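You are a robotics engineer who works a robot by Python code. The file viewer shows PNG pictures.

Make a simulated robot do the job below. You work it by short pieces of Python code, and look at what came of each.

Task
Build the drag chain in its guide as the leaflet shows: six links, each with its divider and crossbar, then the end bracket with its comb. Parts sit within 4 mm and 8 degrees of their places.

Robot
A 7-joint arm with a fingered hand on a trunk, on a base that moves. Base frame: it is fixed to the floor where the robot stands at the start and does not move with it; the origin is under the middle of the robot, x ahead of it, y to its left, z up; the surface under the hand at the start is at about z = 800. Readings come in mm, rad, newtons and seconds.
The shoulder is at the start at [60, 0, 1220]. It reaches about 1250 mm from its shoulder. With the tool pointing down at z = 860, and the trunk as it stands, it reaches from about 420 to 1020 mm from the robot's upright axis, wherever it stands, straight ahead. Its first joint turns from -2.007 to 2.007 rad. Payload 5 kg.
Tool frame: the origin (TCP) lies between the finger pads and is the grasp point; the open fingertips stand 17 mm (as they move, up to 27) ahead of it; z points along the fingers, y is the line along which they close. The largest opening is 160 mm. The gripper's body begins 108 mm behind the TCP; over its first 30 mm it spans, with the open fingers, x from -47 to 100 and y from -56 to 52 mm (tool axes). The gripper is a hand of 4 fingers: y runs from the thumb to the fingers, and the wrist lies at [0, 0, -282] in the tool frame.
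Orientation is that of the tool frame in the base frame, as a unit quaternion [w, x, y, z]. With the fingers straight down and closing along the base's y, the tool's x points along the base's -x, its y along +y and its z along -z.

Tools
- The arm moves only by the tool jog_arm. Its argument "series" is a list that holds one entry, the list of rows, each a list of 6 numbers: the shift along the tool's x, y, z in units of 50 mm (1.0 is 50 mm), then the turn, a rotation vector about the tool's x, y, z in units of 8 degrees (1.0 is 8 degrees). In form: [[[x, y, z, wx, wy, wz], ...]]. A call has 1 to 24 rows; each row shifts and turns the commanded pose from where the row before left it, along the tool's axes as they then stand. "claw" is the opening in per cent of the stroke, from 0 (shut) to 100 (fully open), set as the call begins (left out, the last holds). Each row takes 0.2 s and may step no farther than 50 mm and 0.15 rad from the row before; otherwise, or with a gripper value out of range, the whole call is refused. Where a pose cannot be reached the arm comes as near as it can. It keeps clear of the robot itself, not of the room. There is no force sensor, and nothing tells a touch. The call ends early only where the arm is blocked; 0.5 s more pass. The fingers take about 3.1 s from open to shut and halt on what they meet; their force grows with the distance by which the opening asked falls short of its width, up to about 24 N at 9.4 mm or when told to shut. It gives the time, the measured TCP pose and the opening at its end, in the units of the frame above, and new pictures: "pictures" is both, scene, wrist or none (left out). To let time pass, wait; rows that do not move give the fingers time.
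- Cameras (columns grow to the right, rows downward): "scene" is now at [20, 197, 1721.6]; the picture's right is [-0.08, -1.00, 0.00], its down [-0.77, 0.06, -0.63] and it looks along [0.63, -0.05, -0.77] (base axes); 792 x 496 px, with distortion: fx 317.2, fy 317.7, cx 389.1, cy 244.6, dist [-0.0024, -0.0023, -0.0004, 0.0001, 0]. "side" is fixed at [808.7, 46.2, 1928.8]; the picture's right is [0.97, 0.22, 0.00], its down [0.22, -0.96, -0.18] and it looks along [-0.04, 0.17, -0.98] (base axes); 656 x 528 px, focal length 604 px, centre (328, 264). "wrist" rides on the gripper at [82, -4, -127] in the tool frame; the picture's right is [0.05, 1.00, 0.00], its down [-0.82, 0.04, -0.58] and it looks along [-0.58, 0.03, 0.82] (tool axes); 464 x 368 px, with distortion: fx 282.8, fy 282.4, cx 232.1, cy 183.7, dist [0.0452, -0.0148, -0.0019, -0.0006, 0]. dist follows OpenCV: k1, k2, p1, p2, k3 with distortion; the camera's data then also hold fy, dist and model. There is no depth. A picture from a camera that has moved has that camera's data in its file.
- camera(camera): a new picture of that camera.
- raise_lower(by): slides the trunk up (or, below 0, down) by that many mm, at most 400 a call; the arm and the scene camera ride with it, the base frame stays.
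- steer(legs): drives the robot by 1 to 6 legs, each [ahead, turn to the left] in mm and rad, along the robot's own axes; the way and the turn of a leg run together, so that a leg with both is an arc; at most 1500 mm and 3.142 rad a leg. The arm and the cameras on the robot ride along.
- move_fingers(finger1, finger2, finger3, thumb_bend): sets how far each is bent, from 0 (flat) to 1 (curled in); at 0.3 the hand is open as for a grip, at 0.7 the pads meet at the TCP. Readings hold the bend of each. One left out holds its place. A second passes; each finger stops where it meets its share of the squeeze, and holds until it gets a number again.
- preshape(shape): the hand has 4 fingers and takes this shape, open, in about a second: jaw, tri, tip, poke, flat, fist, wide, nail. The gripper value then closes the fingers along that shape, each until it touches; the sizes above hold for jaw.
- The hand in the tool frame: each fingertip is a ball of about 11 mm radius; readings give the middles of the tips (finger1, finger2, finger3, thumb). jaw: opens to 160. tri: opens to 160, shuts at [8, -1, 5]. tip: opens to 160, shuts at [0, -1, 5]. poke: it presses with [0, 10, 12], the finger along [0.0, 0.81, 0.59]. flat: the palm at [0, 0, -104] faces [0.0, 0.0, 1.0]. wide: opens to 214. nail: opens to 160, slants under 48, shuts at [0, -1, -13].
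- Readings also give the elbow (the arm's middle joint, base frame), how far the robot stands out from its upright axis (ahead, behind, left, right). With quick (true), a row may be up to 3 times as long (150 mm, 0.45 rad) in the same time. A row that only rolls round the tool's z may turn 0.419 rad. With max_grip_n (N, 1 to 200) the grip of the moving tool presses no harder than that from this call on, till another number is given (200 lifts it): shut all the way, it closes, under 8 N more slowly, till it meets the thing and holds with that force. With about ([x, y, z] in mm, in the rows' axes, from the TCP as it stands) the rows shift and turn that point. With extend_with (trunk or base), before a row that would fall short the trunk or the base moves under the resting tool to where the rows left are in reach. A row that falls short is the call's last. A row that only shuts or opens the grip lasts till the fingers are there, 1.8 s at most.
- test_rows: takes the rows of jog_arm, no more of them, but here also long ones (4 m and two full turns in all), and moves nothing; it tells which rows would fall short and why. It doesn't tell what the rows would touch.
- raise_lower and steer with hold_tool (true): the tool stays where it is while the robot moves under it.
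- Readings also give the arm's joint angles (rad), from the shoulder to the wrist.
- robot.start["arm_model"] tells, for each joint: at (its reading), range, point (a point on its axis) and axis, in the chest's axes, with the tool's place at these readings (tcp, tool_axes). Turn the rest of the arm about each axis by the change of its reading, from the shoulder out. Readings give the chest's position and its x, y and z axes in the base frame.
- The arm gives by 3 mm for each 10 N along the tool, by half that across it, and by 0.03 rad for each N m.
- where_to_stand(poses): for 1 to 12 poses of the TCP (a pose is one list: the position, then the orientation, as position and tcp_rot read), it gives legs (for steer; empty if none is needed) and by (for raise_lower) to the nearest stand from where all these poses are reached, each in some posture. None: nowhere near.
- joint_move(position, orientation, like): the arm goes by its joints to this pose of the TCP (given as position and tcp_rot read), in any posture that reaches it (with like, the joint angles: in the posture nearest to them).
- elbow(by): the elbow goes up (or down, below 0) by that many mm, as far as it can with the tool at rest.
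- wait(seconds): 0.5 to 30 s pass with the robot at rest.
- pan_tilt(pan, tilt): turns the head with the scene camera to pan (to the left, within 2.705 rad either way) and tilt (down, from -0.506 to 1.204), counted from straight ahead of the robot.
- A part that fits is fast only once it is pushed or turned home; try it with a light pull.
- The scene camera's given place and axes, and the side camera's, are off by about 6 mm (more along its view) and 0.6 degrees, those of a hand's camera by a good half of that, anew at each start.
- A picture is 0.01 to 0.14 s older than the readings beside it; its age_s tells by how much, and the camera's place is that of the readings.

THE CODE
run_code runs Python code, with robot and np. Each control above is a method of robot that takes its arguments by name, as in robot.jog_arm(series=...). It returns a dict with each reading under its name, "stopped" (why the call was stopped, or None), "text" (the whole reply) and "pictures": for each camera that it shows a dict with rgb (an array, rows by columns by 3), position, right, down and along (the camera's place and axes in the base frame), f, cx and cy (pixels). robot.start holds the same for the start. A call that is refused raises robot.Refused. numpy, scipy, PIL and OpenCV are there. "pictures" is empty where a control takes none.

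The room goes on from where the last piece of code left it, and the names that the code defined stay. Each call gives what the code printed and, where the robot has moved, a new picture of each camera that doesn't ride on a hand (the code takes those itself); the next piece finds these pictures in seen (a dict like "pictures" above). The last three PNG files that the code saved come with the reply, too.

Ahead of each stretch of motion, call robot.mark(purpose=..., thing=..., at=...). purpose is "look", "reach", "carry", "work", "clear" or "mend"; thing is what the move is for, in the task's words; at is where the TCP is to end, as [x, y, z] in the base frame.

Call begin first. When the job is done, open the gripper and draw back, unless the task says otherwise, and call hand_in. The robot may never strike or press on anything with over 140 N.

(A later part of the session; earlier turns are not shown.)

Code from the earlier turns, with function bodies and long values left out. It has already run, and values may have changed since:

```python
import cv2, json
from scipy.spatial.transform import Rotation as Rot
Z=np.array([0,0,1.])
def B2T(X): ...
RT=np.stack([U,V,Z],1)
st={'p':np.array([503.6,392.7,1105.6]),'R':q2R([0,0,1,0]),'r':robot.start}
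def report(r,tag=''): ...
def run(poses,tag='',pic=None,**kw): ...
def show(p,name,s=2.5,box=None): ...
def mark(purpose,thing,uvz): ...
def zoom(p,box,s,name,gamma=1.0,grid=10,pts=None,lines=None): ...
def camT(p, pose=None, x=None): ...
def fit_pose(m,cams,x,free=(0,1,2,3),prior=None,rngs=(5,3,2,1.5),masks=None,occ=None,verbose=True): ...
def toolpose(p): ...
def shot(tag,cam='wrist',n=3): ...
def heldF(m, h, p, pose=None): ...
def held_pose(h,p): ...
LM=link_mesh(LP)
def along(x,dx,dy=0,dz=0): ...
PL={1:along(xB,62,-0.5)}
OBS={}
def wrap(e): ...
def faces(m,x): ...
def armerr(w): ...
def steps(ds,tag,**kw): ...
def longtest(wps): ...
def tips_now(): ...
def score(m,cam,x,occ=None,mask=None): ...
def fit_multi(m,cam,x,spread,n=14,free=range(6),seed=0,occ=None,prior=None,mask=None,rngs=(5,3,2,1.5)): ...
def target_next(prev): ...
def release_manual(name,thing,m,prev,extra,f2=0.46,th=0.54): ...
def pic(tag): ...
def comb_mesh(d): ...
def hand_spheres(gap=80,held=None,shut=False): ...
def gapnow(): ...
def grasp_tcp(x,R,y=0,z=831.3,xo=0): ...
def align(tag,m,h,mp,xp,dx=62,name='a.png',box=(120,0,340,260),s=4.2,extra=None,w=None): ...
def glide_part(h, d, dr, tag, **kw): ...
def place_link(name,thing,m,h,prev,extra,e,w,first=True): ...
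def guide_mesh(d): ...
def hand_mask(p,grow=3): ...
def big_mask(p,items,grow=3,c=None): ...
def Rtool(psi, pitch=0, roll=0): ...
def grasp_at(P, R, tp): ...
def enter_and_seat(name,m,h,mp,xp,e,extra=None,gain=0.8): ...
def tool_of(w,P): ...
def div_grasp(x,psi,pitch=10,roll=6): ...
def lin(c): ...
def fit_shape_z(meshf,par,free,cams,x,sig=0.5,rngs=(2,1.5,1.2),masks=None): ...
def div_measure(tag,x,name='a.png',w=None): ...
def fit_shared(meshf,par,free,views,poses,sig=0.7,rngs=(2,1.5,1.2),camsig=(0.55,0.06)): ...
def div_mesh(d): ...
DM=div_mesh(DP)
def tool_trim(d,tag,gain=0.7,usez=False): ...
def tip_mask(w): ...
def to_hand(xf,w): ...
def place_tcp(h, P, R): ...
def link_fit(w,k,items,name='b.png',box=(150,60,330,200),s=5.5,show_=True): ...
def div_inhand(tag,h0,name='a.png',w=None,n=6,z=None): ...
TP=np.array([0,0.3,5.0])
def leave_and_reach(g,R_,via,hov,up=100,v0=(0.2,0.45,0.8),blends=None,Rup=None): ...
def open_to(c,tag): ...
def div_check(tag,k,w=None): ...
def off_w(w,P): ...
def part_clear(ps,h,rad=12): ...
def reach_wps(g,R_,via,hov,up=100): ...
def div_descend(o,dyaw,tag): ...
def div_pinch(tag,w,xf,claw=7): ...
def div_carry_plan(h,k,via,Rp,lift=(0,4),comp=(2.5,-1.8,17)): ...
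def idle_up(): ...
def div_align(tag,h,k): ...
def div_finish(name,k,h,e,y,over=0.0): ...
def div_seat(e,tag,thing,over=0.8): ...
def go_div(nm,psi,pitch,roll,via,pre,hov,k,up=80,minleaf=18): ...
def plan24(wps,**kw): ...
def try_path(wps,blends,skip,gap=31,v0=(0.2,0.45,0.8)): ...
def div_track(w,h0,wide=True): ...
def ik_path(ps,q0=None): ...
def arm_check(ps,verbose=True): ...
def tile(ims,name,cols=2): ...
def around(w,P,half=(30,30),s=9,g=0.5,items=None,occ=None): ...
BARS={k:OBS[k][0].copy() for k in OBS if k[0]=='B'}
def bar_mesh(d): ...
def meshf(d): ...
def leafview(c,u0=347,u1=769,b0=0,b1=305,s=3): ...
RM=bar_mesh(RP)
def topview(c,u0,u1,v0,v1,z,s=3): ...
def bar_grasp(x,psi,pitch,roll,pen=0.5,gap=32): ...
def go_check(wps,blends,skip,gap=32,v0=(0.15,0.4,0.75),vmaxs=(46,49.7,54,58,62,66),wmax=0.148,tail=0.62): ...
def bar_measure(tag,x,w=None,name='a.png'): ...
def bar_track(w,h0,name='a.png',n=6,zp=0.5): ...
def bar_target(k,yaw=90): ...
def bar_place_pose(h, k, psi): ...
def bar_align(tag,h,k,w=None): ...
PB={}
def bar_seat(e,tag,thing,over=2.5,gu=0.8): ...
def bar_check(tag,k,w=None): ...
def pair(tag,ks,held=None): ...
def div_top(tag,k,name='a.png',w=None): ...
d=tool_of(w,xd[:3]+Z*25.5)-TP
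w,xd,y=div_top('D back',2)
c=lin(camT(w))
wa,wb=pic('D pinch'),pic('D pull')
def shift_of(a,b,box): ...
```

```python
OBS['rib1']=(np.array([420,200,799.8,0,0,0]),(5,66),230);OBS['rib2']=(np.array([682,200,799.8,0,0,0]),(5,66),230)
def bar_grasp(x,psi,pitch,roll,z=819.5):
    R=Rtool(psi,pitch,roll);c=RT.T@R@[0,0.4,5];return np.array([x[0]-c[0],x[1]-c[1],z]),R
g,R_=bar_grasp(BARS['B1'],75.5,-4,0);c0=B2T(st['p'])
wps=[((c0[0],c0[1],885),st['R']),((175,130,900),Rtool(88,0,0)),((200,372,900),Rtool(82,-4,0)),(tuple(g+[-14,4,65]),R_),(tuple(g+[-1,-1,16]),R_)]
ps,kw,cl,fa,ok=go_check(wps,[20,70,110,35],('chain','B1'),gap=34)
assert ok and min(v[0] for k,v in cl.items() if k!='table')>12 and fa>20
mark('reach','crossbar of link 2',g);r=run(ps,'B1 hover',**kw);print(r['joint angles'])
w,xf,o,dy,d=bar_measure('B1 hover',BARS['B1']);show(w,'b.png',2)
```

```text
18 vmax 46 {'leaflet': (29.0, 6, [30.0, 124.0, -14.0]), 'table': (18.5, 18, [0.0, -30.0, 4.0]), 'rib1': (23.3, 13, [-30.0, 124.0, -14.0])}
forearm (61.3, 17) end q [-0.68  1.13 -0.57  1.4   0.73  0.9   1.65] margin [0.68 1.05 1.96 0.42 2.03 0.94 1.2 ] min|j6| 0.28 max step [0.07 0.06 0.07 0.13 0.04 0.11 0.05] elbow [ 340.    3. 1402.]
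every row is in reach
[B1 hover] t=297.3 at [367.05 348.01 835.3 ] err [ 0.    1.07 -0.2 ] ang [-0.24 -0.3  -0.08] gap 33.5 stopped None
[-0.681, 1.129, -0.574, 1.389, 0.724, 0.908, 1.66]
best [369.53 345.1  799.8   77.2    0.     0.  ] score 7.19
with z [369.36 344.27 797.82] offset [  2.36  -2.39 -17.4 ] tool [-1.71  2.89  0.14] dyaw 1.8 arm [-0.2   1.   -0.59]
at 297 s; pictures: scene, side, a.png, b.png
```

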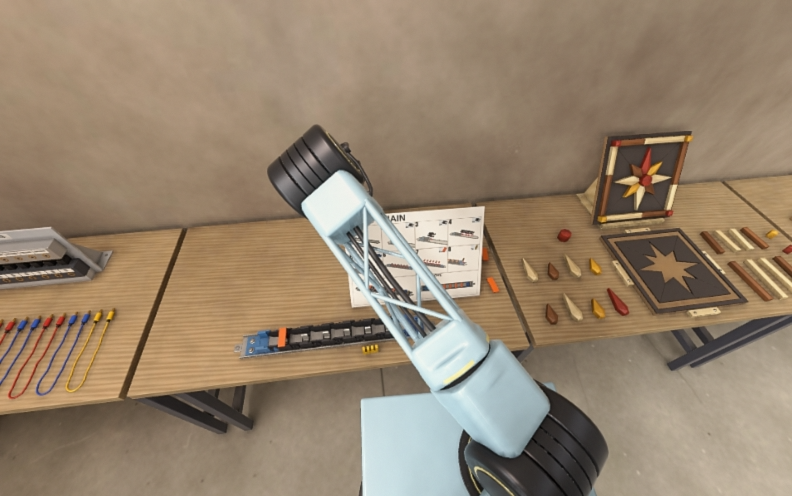

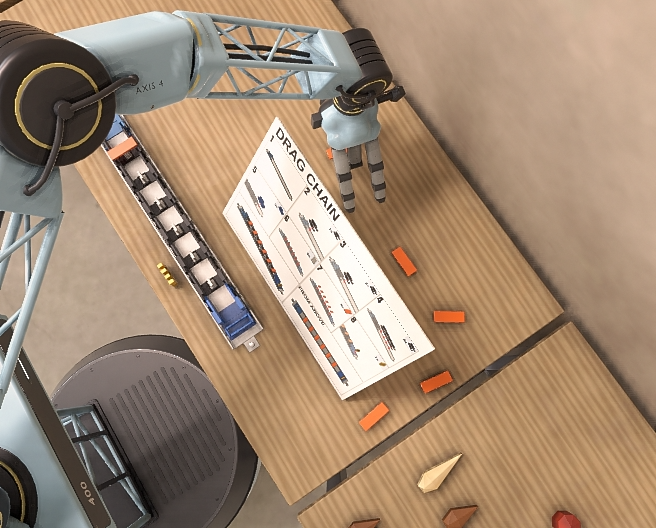

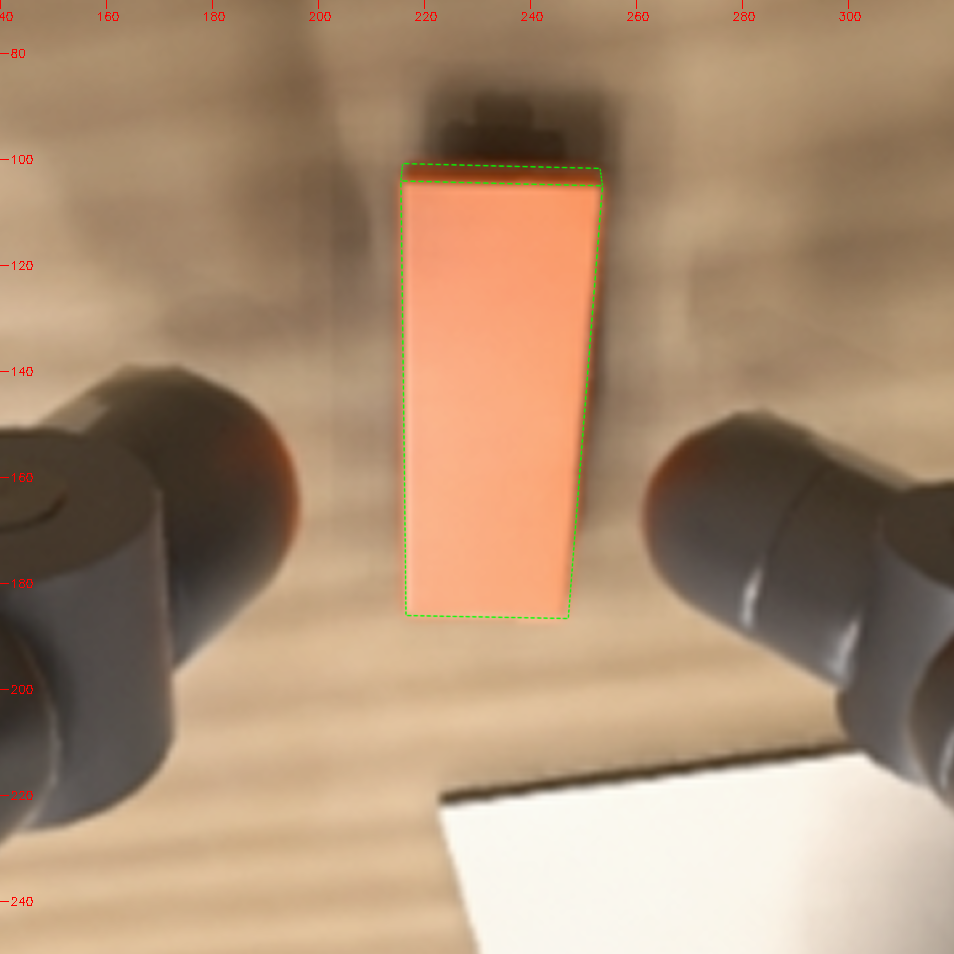

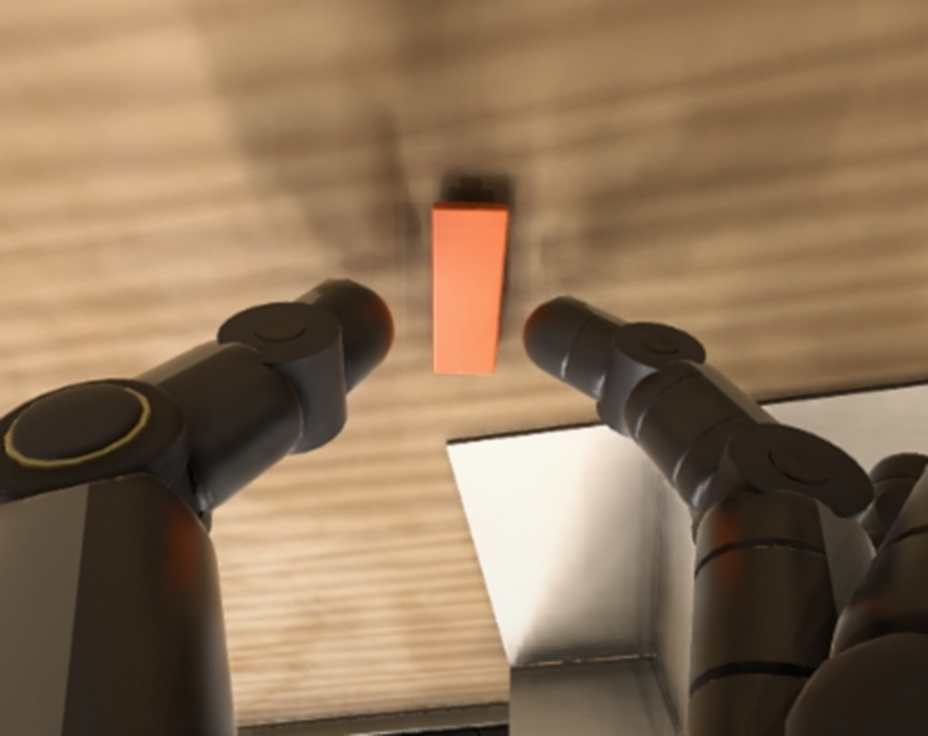

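```python
def bar_pick(nm,w,xf,o,dy,z=819.3,f2=0.72,th=0.662):
    zt=B2T(toolpose(w)[0])[2];r=div_descend([o[0],o[1],z-zt],dy,nm+' down');print(r['fingertips'])
    w,xf,o,dy,d=bar_measure(nm+' down',xf,name='b.png');zt=B2T(toolpose(w)[0])[2];print('z',zt)
    if zt<z+1.4 and abs(d[1])<2.8 and abs(d[0])<3.5:
        r=robot.move_fingers(finger2=f2,thumb_bend=th);report(r,nm+' grip');print(r['bend'],r['fingertips'])
        w=shot(nm+' grip');return w,xf,bar_track(w,to_hand(xf+[0,0,0.3,0,0,0],w))
    print('NOT gripped');return w,xf,None
w,xf,h=bar_pick('B1',w,xf,o,dy)
```

```text
[B1 down] t=298.9 at [369.81 347.85 819.4 ] err [ 0.4   3.3  -0.49] ang [ 0.    0.15 -0.26] gap 33.5 stopped None
[[29.8, 125.2, -14.5], [-0.5, 28.0, 5.8], [-29.7, 125.0, -14.6], [-0.4, -30.7, 4.6]]
best [369.7  345.61 799.8   76.99   0.     0.  ] score 7.00
with z [369.5  344.75 797.95] offset [-0.1  -0.3  -2.72] tool [-0.32 -0.03  0.02] dyaw -0.1 arm [0.1  1.8  0.08]
z 819.9773490266725
[B1 grip] t=300.0 at [368.17 345.07 819.  ] err [-1.24  0.52 -0.89] ang [ 0.05 -0.01 -0.25] gap 135.2 stopped None
[0.02, 0.65, 0.01, 0.66] [[29.8, 125.2, -14.5], [0.2, 21.1, 6.9], [-29.7, 125.0, -14.6], [-0.4, -21.3, 4.5]]
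best [  1.82   1.77  20.01  -0.57   3.98 180.41] score 7.43
top centre in tool [1.07 1.85 9.14] world [370.98 344.54 799.28  77.7    0.09   0.56]
at 300 s; pictures: scene, side, b.png, a.png
```

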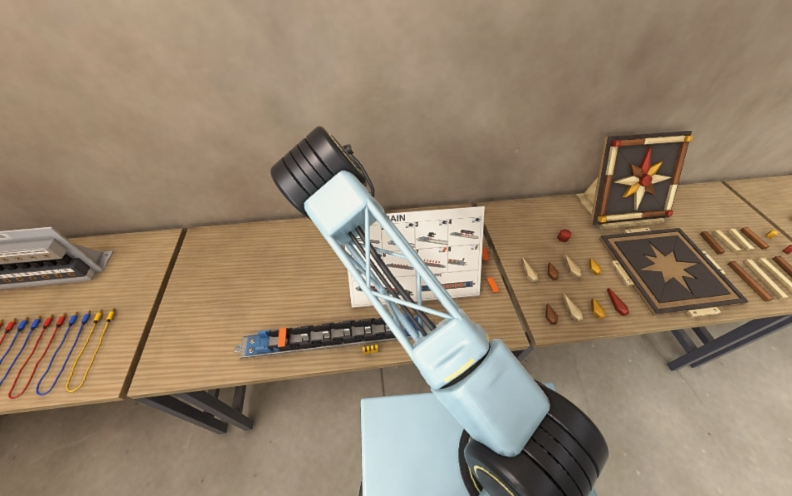

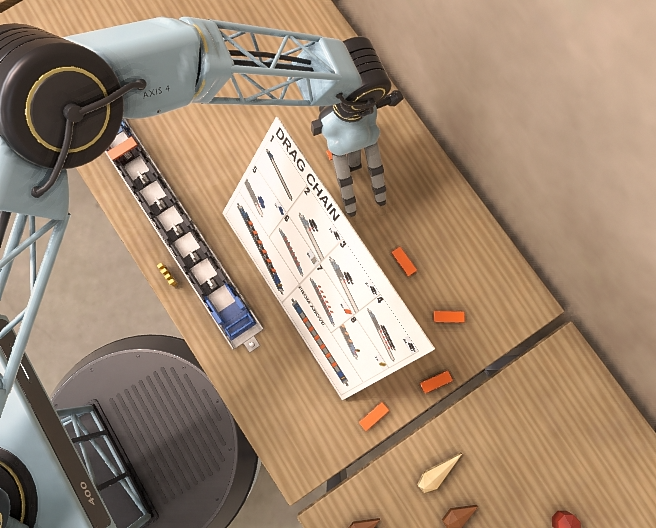

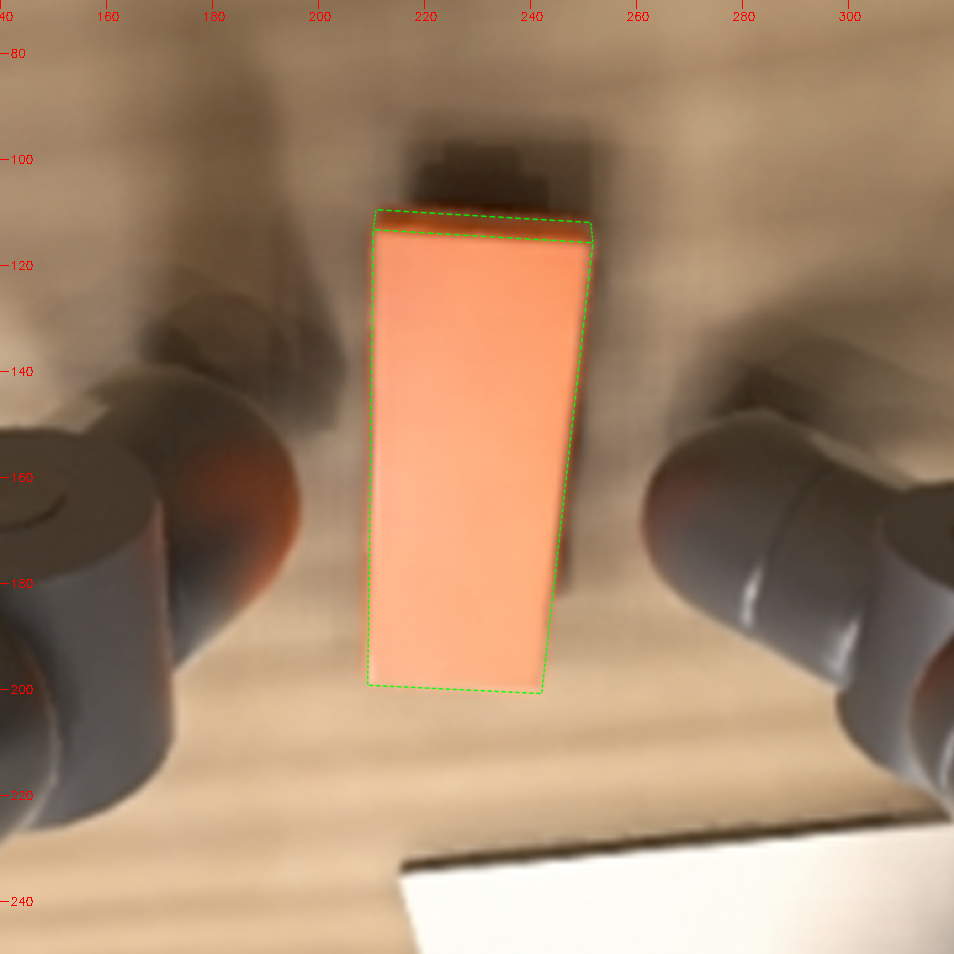

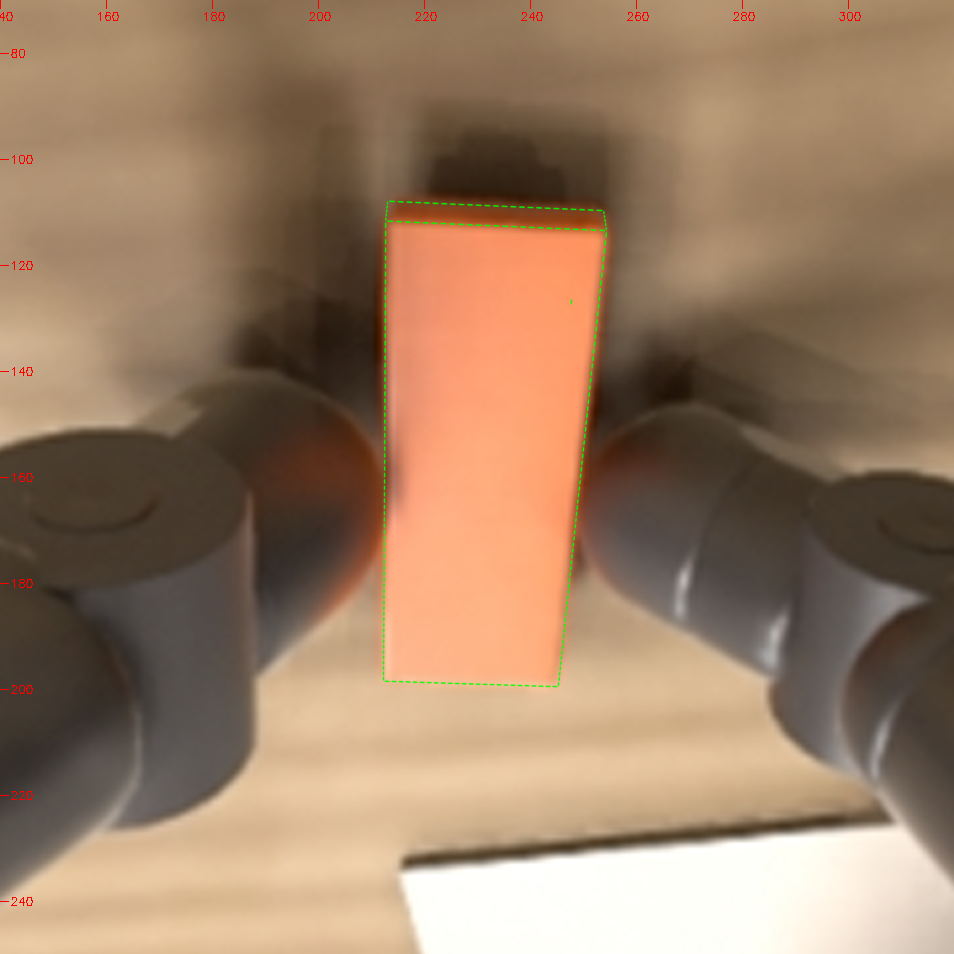

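```python
r=robot.move_fingers(finger2=0.72,thumb_bend=0.668);report(r,'B1 grip2');print(r['bend'],r['fingertips'])
w=shot('B1 grip2');h=bar_track(w,h)
```

```text
[B1 grip2] t=301.1 at [370.58 345.28 820.8 ] err [1.17 0.73 0.91] ang [ 0.    0.15 -0.26] gap 134.2 stopped None
[0.02, 0.66, 0.01, 0.67] [[29.8, 125.2, -14.5], [-0.1, 18.0, 6.9], [-29.7, 125.0, -14.6], [-0.2, -19.9, 5.1]]
best [  1.72   1.75  19.93  -0.72   3.87 175.3 ] score 7.24
top centre in tool [0.97 0.87 9.1 ] world [371.15 345.01 800.08  77.88   0.23  -4.43]
at 301 s; pictures: scene, side, a.png
```

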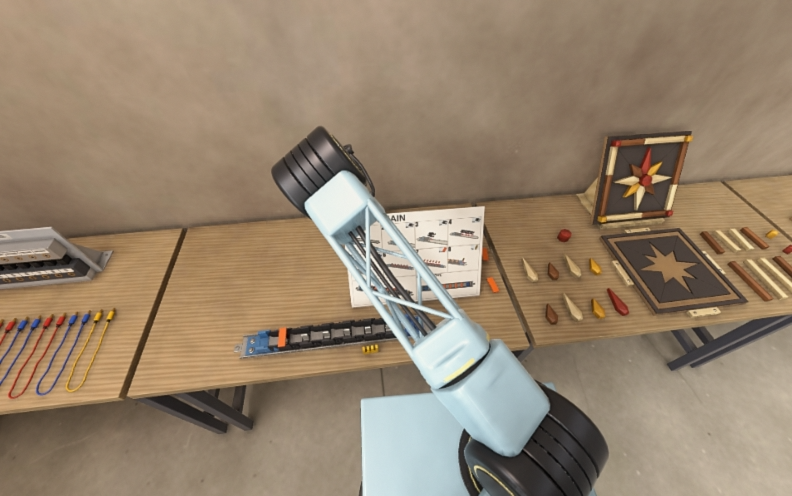

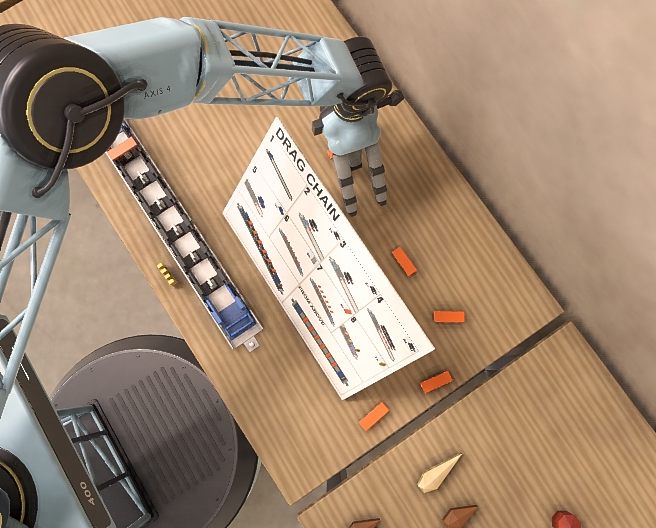

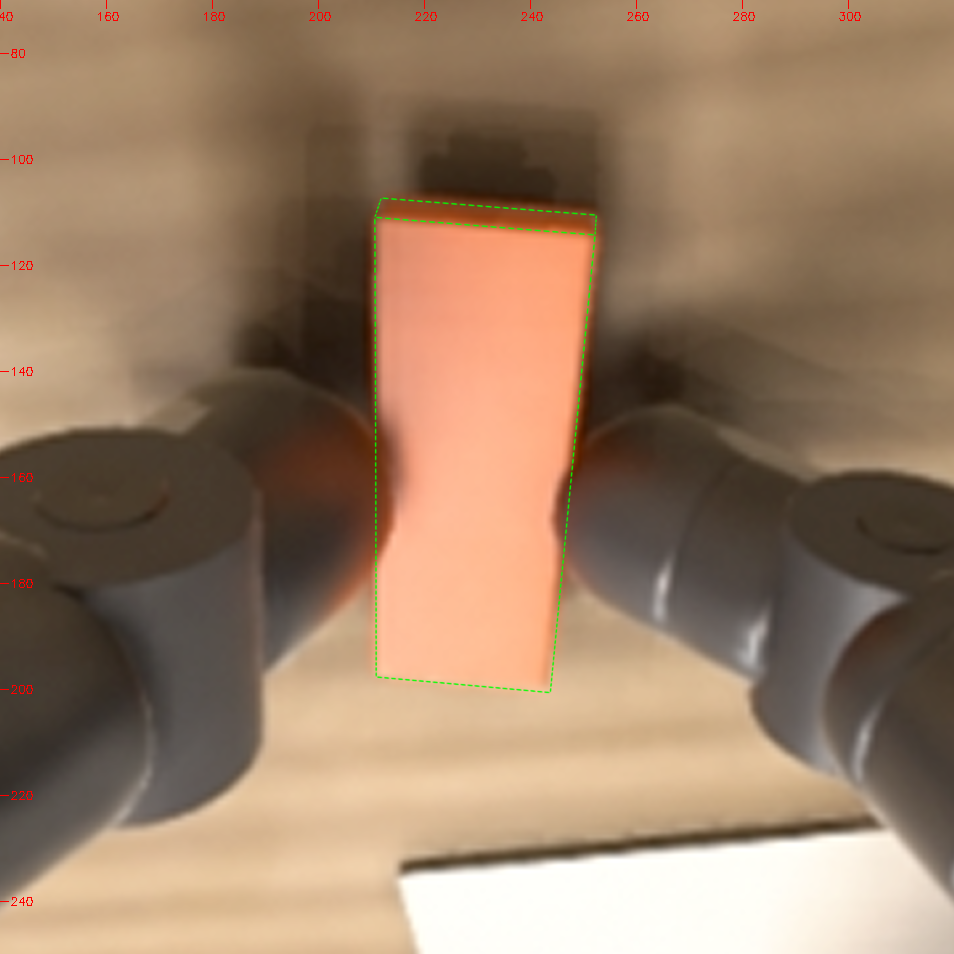

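```python
OBS.pop('B1');mark('carry','crossbar of link 2',bar_target(2)[:3]+[0,0,20])
r=steps([(0,0,2),(-0.5,0,8),(-1.5,0.5,17),(-2,1,25)],'B1 lift');print(r['bend'],r['fingertips'])
w=shot('B1 lift');h=bar_track(w,h,zp=1.5)
```

```text
[B1 lift] t=302.3 at [367.8  346.92 842.4 ] err [ 0.39  1.37 -2.49] ang [ 0.    0.15 -0.26] gap 135.5 stopped None
[0.02, 0.66, 0.01, 0.66] [[29.8, 125.2, -14.5], [-0.1, 18.0, 6.9], [-29.7, 125.0, -14.6], [0.1, -21.4, 4.4]]
best [  0.02   1.02  22.17  -0.68   1.8  174.9 ] score 6.10
top centre in tool [-0.33  0.06 11.32] world [367.27 344.39 820.84  77.81   2.3   -4.83]
at 302 s; pictures: scene, side, a.png
```

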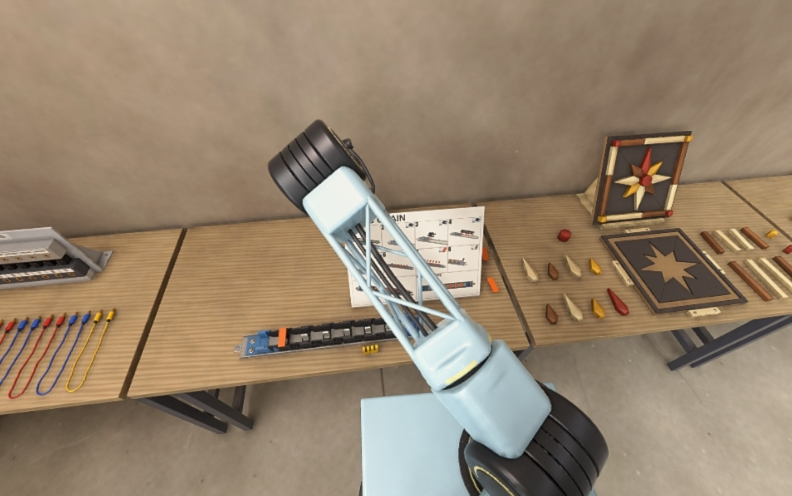

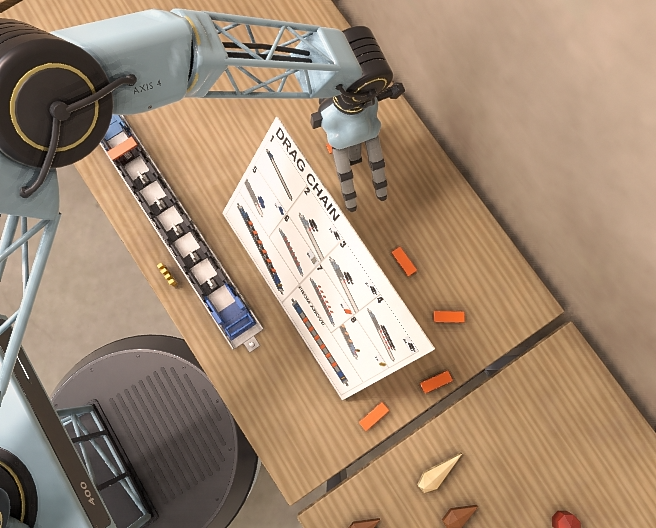

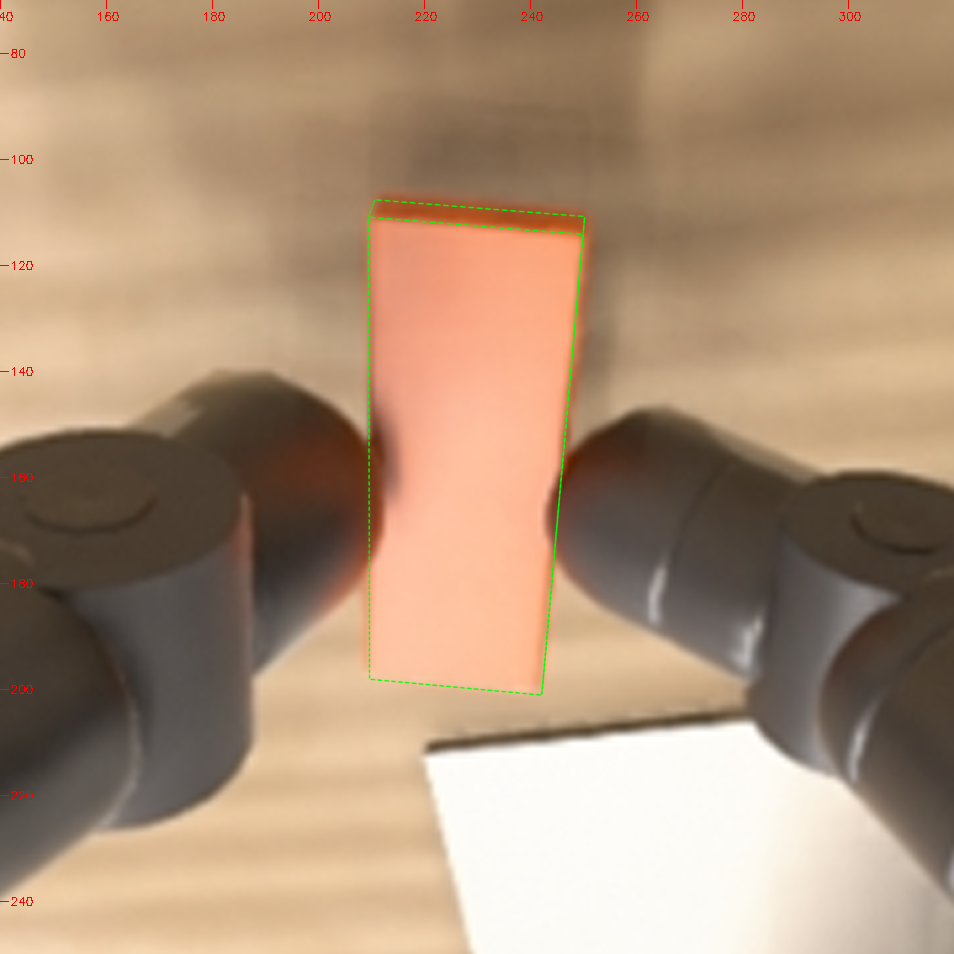

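```python
h[2]=20.3;h=bar_track(w,h+[1,0,0,0,1.5,0],zp=0.15,n=3)
hp_=h.copy();hp_[5]=176.5
tp_,Rp=bar_place_pose(hp_,2,90);print(tp_,(RT.T@Rp).round(2));hov=tp_+[0.8,-1.0,16];c0=B2T(st['p'])
wps=[((c0[0]-14,c0[1]+8,890),st['R']),((195,372,905),Rtool(82,-4,0)),((172,130,905),Rtool(88,-4,-2)),((hov[0]-2,hov[1]+4,900),Rp),(tuple(hov),Rp)]
ps,kw,cl,fa,ok=go_check(wps,[30,110,70,22],('chain',),gap=16,v0=(0.25,0.55,0.85))
assert ok and min(v[0] for k,v in cl.items() if k!='table')>12 and fa>20
print([B2T(p).round(0).tolist() for p,R in ps[-7:]])
mark('carry','crossbar of link 2',tp_);r=run(ps,'B1 carry',**kw);print(r['joint angles'],r['fingertips'])
def bar_align(tag,h,k,w=None,zp=0.15):
    w=w or shot(tag);h=bar_track(w,h,n=4,zp=zp);items=[heldF(RM,h,w)]+[faces(RM,PB[j]) for j in PB]+[faces(DM,along(PL[k],0,0,4.6))]
    y=link_fit(w,k,items,box=(130,60,330,260),s=5);tg=along(y,0,0,36.2-6.7);xl=held_pose(h,w);top=along(xl,0,0,6.7)[:3]-[0,0,6.7]
    e=np.r_[top-tg[:3],(xl[3]-y[3])%180-90,xl[4:]];print('bar - place',e,'arm',armerr(w));return w,h,y,e
w,h,y,e=bar_align('B1 above',h,2)
```

```text
best [ -0.16   0.93  22.46  -0.62   1.61 175.39] score 6.02
top centre in tool [-0.47  0.05 11.6 ] world [367.13 344.21 820.56  77.75   2.48  -4.35]
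[205.18  -3.47 854.66] [[ 0.01  1.   -0.06]
 [ 1.   -0.01 -0.03]
 [-0.03 -0.06 -1.  ]]
18 vmax 46 {'leaflet': (31.6, 12, [30.0, 124.0, -14.0])}
forearm (76.1, 0) end q [-1.14  0.74 -0.39  2.12  0.86  0.43  1.58] margin [0.78 1.02 1.97 0.44 2.   0.94 1.19] min|j6| 0.43 max step [0.06 0.06 0.04 0.12 0.05 0.1  0.05] elbow [ 280. -204. 1562.]
every row is in reach
[[184.0, 83.0, 903.0], [194.0, 42.0, 902.0], [204.0, 2.0, 893.0], [205.0, -3.0, 879.0], [206.0, -4.0, 874.0], [206.0, -4.0, 871.0], [206.0, -4.0, 871.0]]
[B1 carry] t=306.3 at [205.23  -4.49 869.8 ] err [-0.75 -0.02 -0.86] ang [-0.06  0.11  0.09] gap 135.0 stopped None
[-1.133, 0.738, -0.384, 2.119, 0.852, 0.433, 1.583] [[29.8, 125.2, -14.5], [-0.1, 18.0, 6.9], [-29.7, 125.0, -14.6], [0.1, -21.4, 4.4]]
best [  1.89   1.13  20.55  -0.14   2.69 174.85] score 6.79
top centre in tool [1.38 0.15 9.7 ] world [205.    -3.18 849.76  89.5   -0.9   -1.51]
link 2 [205.6   -3.49 803.     0.05   0.     0.  ] with z [205.84  -3.57 802.43   0.64   0.     0.  ] score 4.69
bar - place [-1.02  0.28 17.83 -1.14 -0.9  -1.51] arm [-0.82  0.04 -0.28]
at 306 s; pictures: scene, side, a.png, b.png
```

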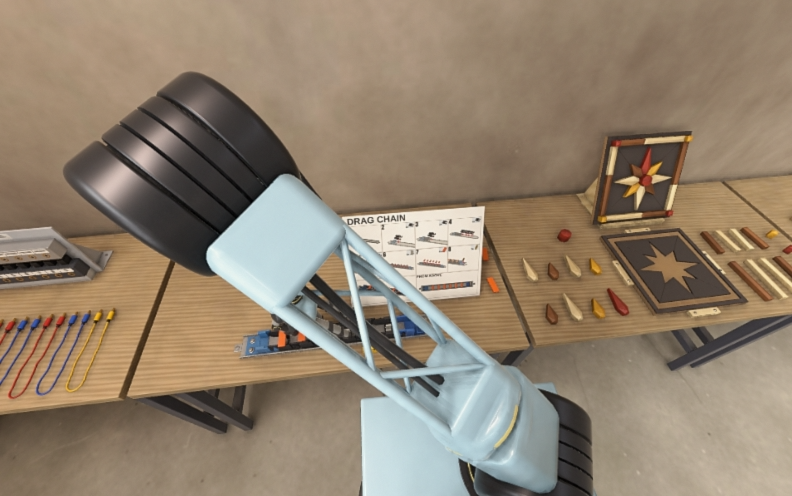

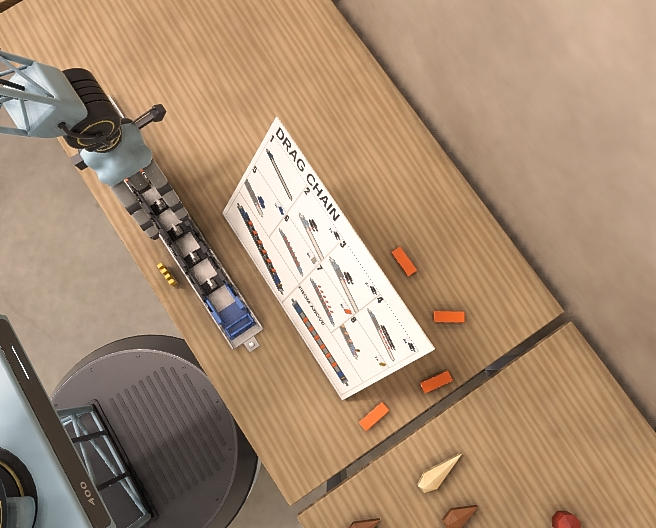

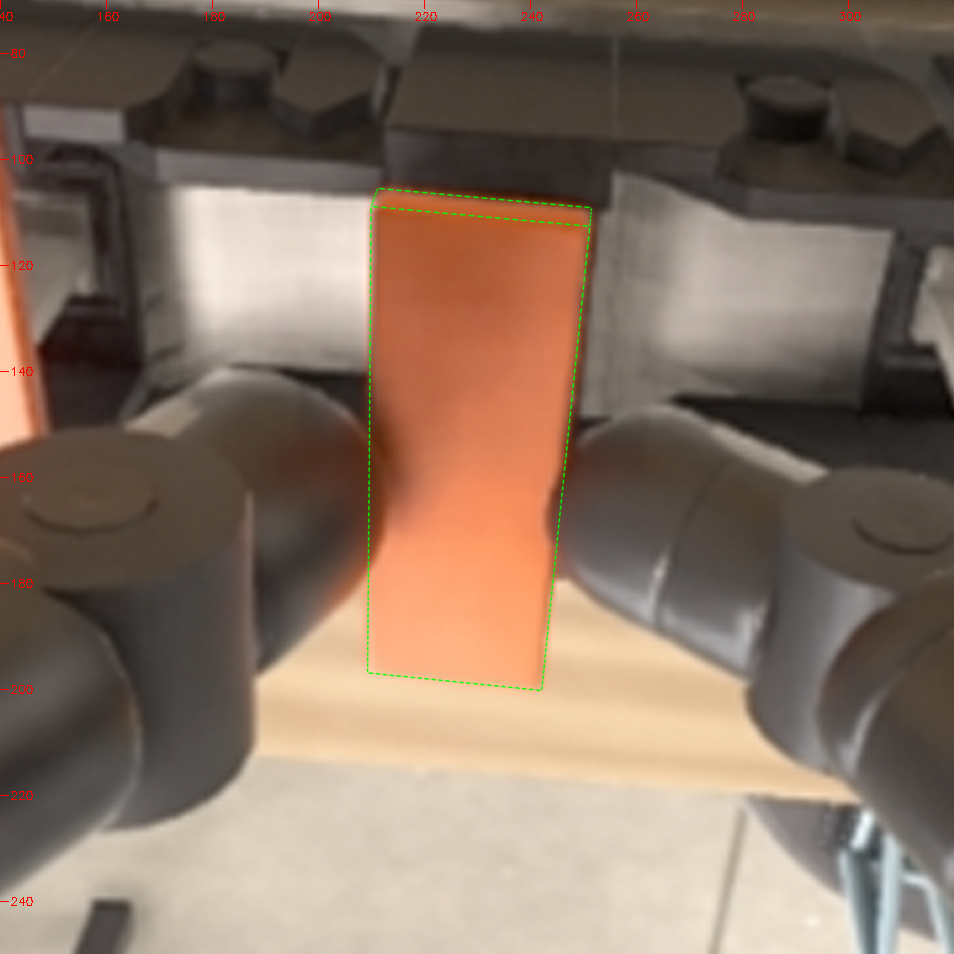

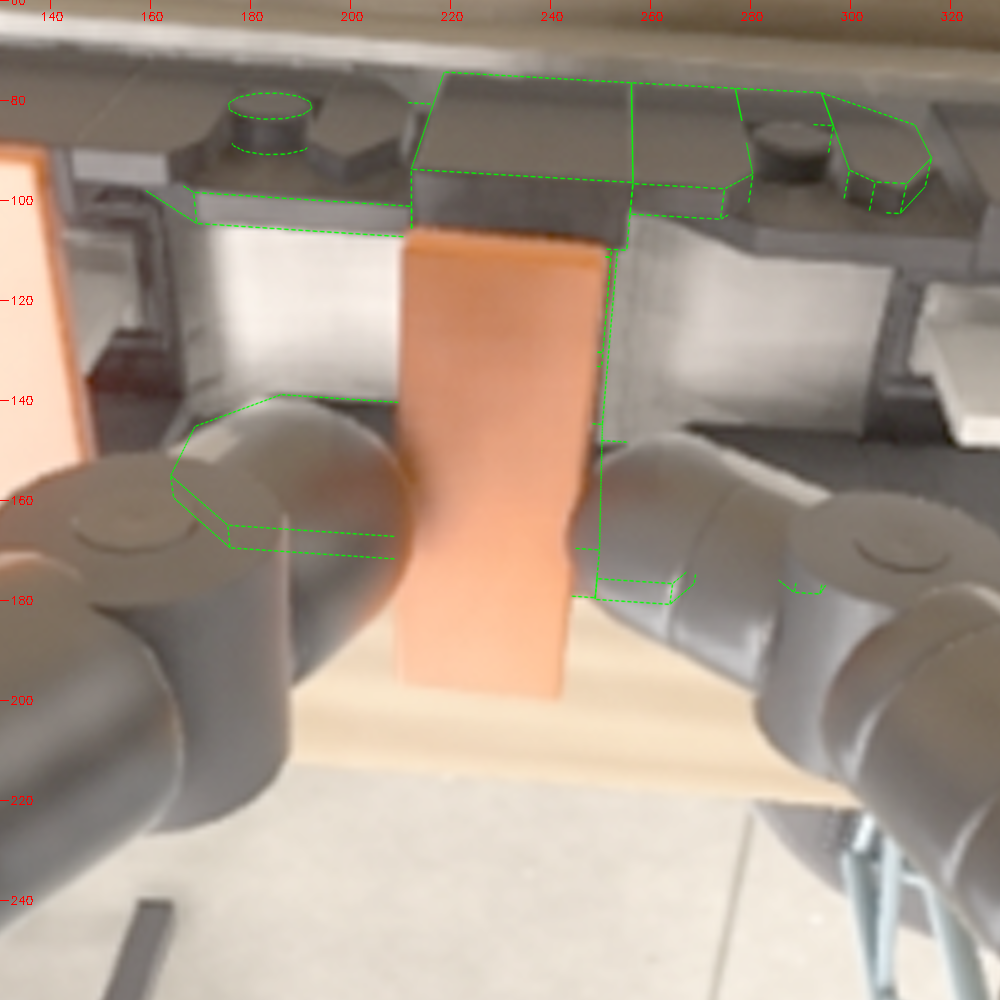

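```python
def bar_seat(e,tag,thing,over=6.0,gu=0.9):
    mark('work',thing,B2T(st['p'])-e[:3]);H=e[2];p0=st['p'].copy();R0=st['R'].copy();ps=[]
    for zr,f in((H-3,0.5),(H-7,0.9),(7,1),(4,1),(1.5,1),(-1,1),(-over*0.6,1),(-over*0.9,1),(-over,1)):
        ps.append((p0+RT@np.array([-e[0]*f*gu,-e[1]*f,zr-H]),Rot.from_rotvec(-Z*np.radians(e[3]*0.8)*f).as_matrix()@R0))
    return run(ps,tag)
def bar_state(tag,h,k,name):
    w=shot(tag);h2=bar_track(w,h,n=3,zp=3,name=name);items=[heldF(RM,h2,w)]+[faces(RM,PB[j]) for j in PB]+[faces(DM,along(PL[k],0,0,4.6))]
    y=link_fit(w,k,items,show_=False);xl=held_pose(h2,w);print('bar - place',np.r_[xl[:3]-along(y,0,0,29.5)[:3],(xl[3]-y[3])%180-90,xl[4:]],'arm',armerr(w));return w,h2
PL[2][:2]=y[:2]
r=bar_seat(e,'B1 seat','crossbar of link 2');print(r['fingertips'])
h0=h.copy();h0[2]-=3;wa,hs=bar_state('B1 press',h0,2,'a.png')
```

```text
[B1 seat] t=308.4 at [206.31  -3.89 850.1 ] err [-0.59  0.87  3.27] ang [-0.29  0.11 -0.19] gap 135.5 stopped None
[[29.8, 125.2, -14.5], [-0.1, 18.0, 6.9], [-29.7, 125.0, -14.6], [-0.3, -22.1, 4.2]]
best [  2.03   0.64  17.11  -0.39   2.58 175.69] score 7.01
top centre in tool [ 1.53 -0.17  6.25] world [206.04  -2.38 832.55  90.4   -0.7   -0.64]
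link 2 [205.63  -2.62 803.     0.05   0.     0.  ] with z [205.61  -2.77 802.69   0.18   0.     0.  ] score 3.89
bar - place [ 0.43  0.39  0.36  0.22 -0.7  -0.64] arm [-0.4   0.92  2.89]
at 308 s; pictures: scene, side, a.png
```

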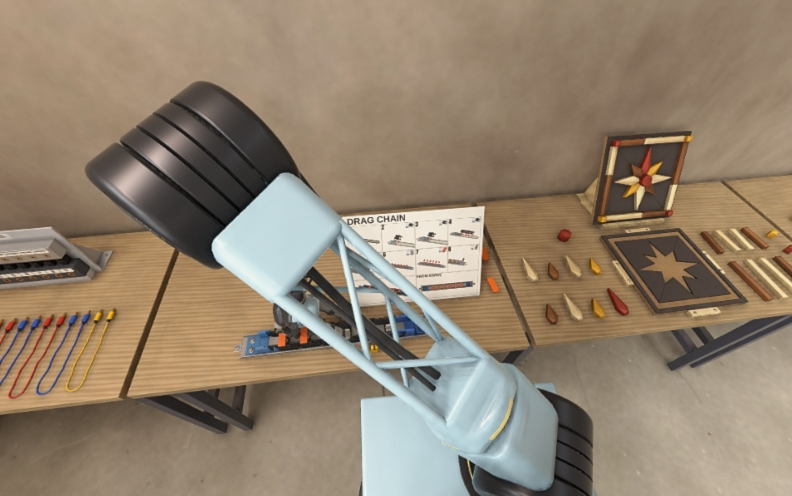

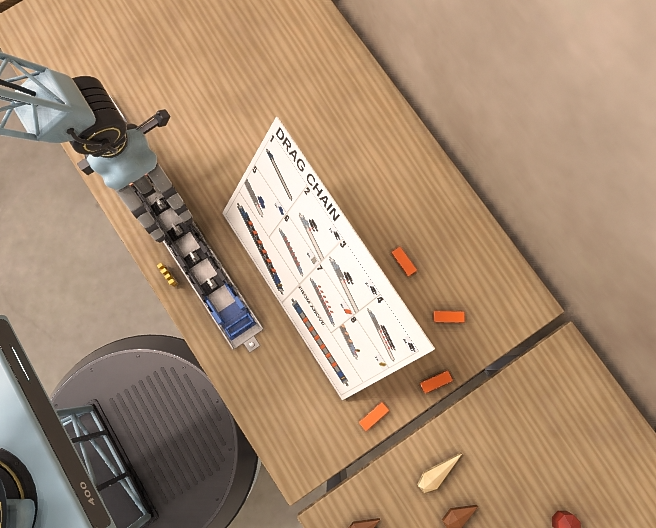

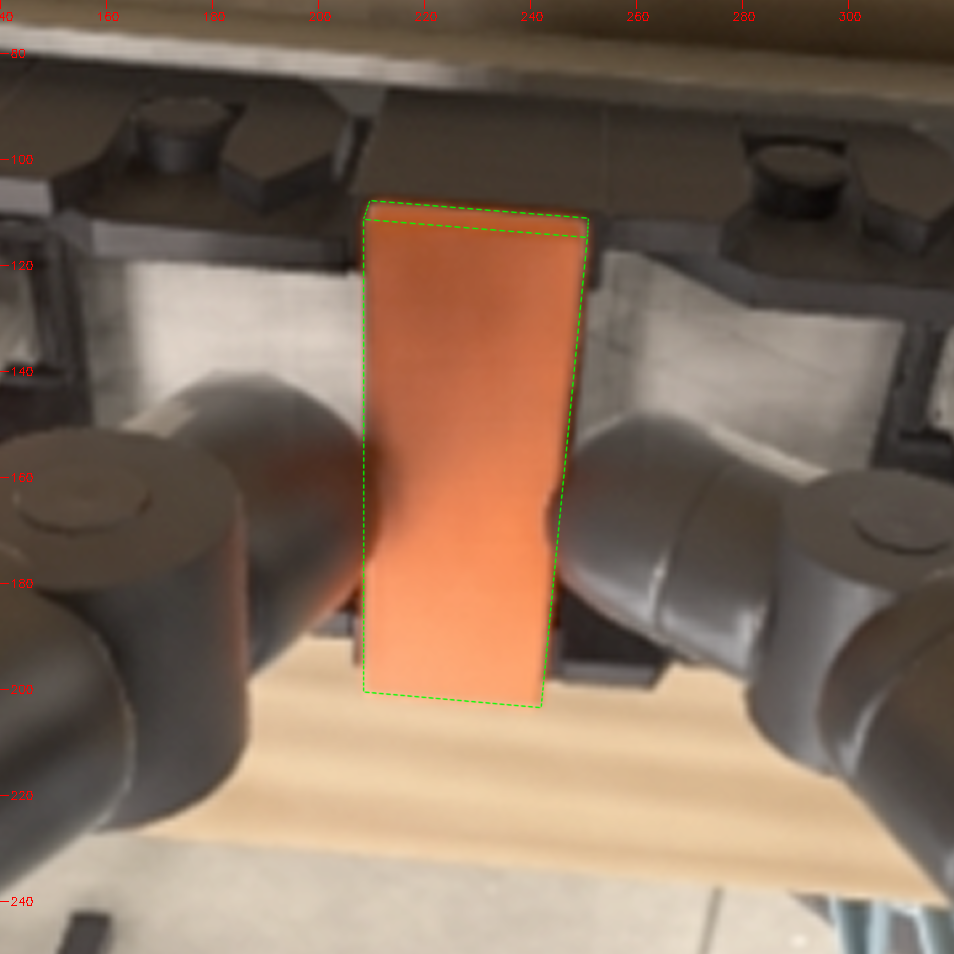

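```python
def bar_pull(nm,wa,up):
    r=steps([(0,0,up*0.55),(0,0,up*0.9),(0,0,up)],nm+' pull');wb=shot(nm+' pull')
    print('hand rose %.1f'%(B2T(toolpose(wb)[0])[2]-B2T(toolpose(wa)[0])[2]))
    tile([zoom(a,(150,70,310,220),3.9,None,0.55) for a in(wa,wb)],'b.png');return wb
wb=bar_pull('B1',wa,5.5)
for n_,bx in dict(guide=(200,72,270,90),barfar=(212,193,244,210),linkfar=(246,190,270,204),linkfarL=(196,182,208,200),barnear=(212,106,250,118),linknear=(254,106,280,124),hookprev=(183,90,205,112),pinnext=(282,96,300,114)).items(): print(n_,shift_of(wa,wb,bx))
```

```text
[B1 pull] t=309.5 at [204.53  -4.47 851.5 ] err [-2.37  0.29 -0.83] ang [-0.4   0.15 -0.19] gap 135.0 stopped None
hand rose 2.2
guide [ 0.99  1.6  -1.8 ]
barfar [ 0.99  1.   -2.4 ]
linkfar [ 0.98  0.4  -1.8 ]
linkfarL [ 0.97  2.   -2.2 ]
barnear [ 0.99  0.8  -2.  ]
linknear [ 0.98  1.6  -1.8 ]
hookprev [ 0.98  3.2  -1.8 ]
pinnext [ 0.95  1.2  -1.8 ]
at 310 s; pictures: scene, side, b.png
```

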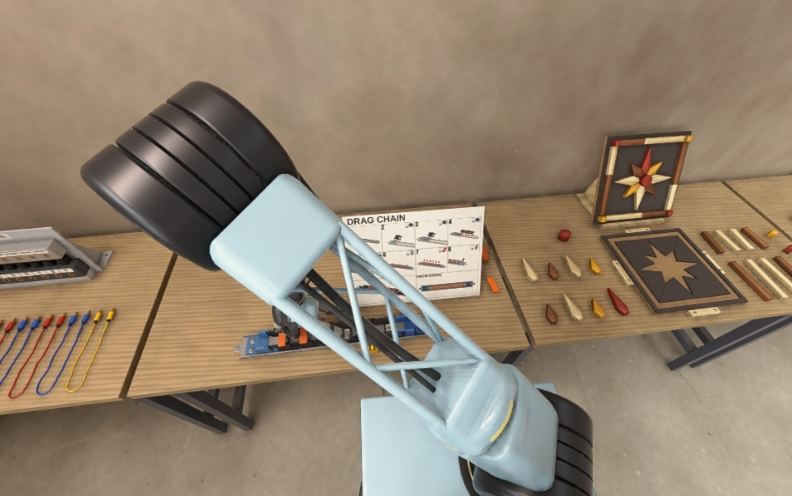

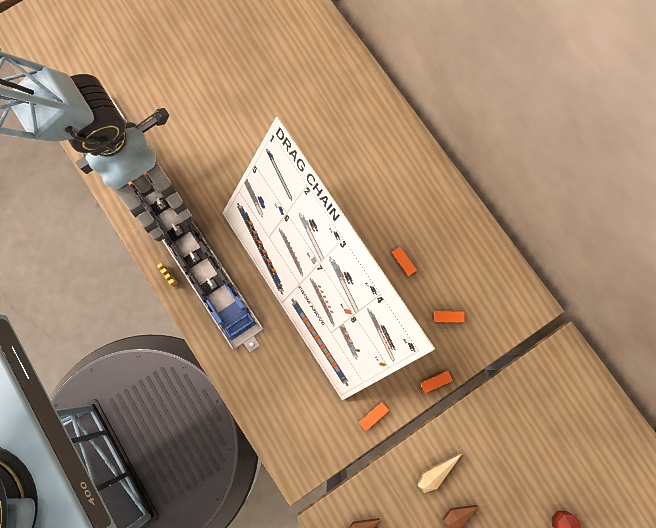

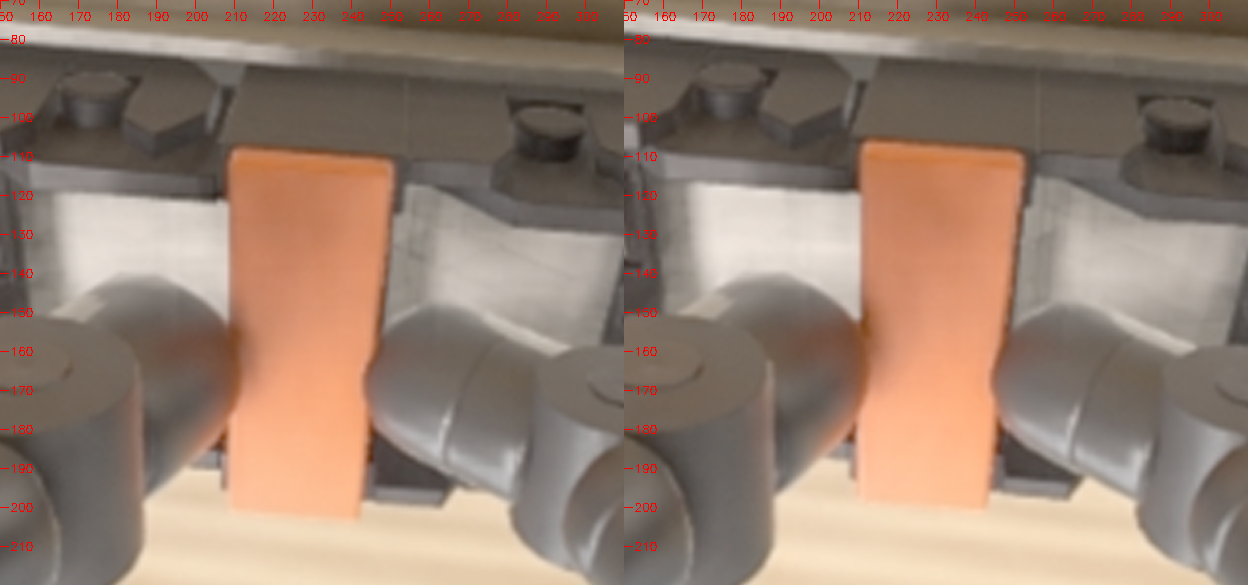

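```python
wc=bar_pull('B1b',wb,3.0)
for n_,bx in dict(guide=(200,72,270,90),barfar=(212,191,244,208),linkfar=(247,188,270,202),linkfarL=(197,180,209,198),barnear=(212,104,250,116),linknear=(255,104,280,122),hookprev=(186,88,208,110),pinthis=(166,84,186,100),pinnext=(282,94,300,112)).items(): print(n_,shift_of(wb,wc,bx))
```

```text
[B1b pull] t=310.7 at [206.26  -3.39 854.6 ] err [-0.64  1.36 -0.73] ang [-0.4   0.15 -0.19] gap 134.5 stopped None
hand rose 2.8
guide [ 0.99  0.8  -0.2 ]
barfar [ 0.98  0.8  -0.8 ]
linkfar [ 1.   0.6 -0.4]
linkfarL [0.99 1.2  0.  ]
barnear [ 0.99  2.4  -0.2 ]
linknear [ 0.98  0.8  -0.4 ]
hookprev [ 0.94 -0.4  -2.4 ]
pinthis [0.85 0.4  0.4 ]
pinnext [ 0.99  0.6  -0.2 ]
at 311 s; pictures: scene, side, b.png
```

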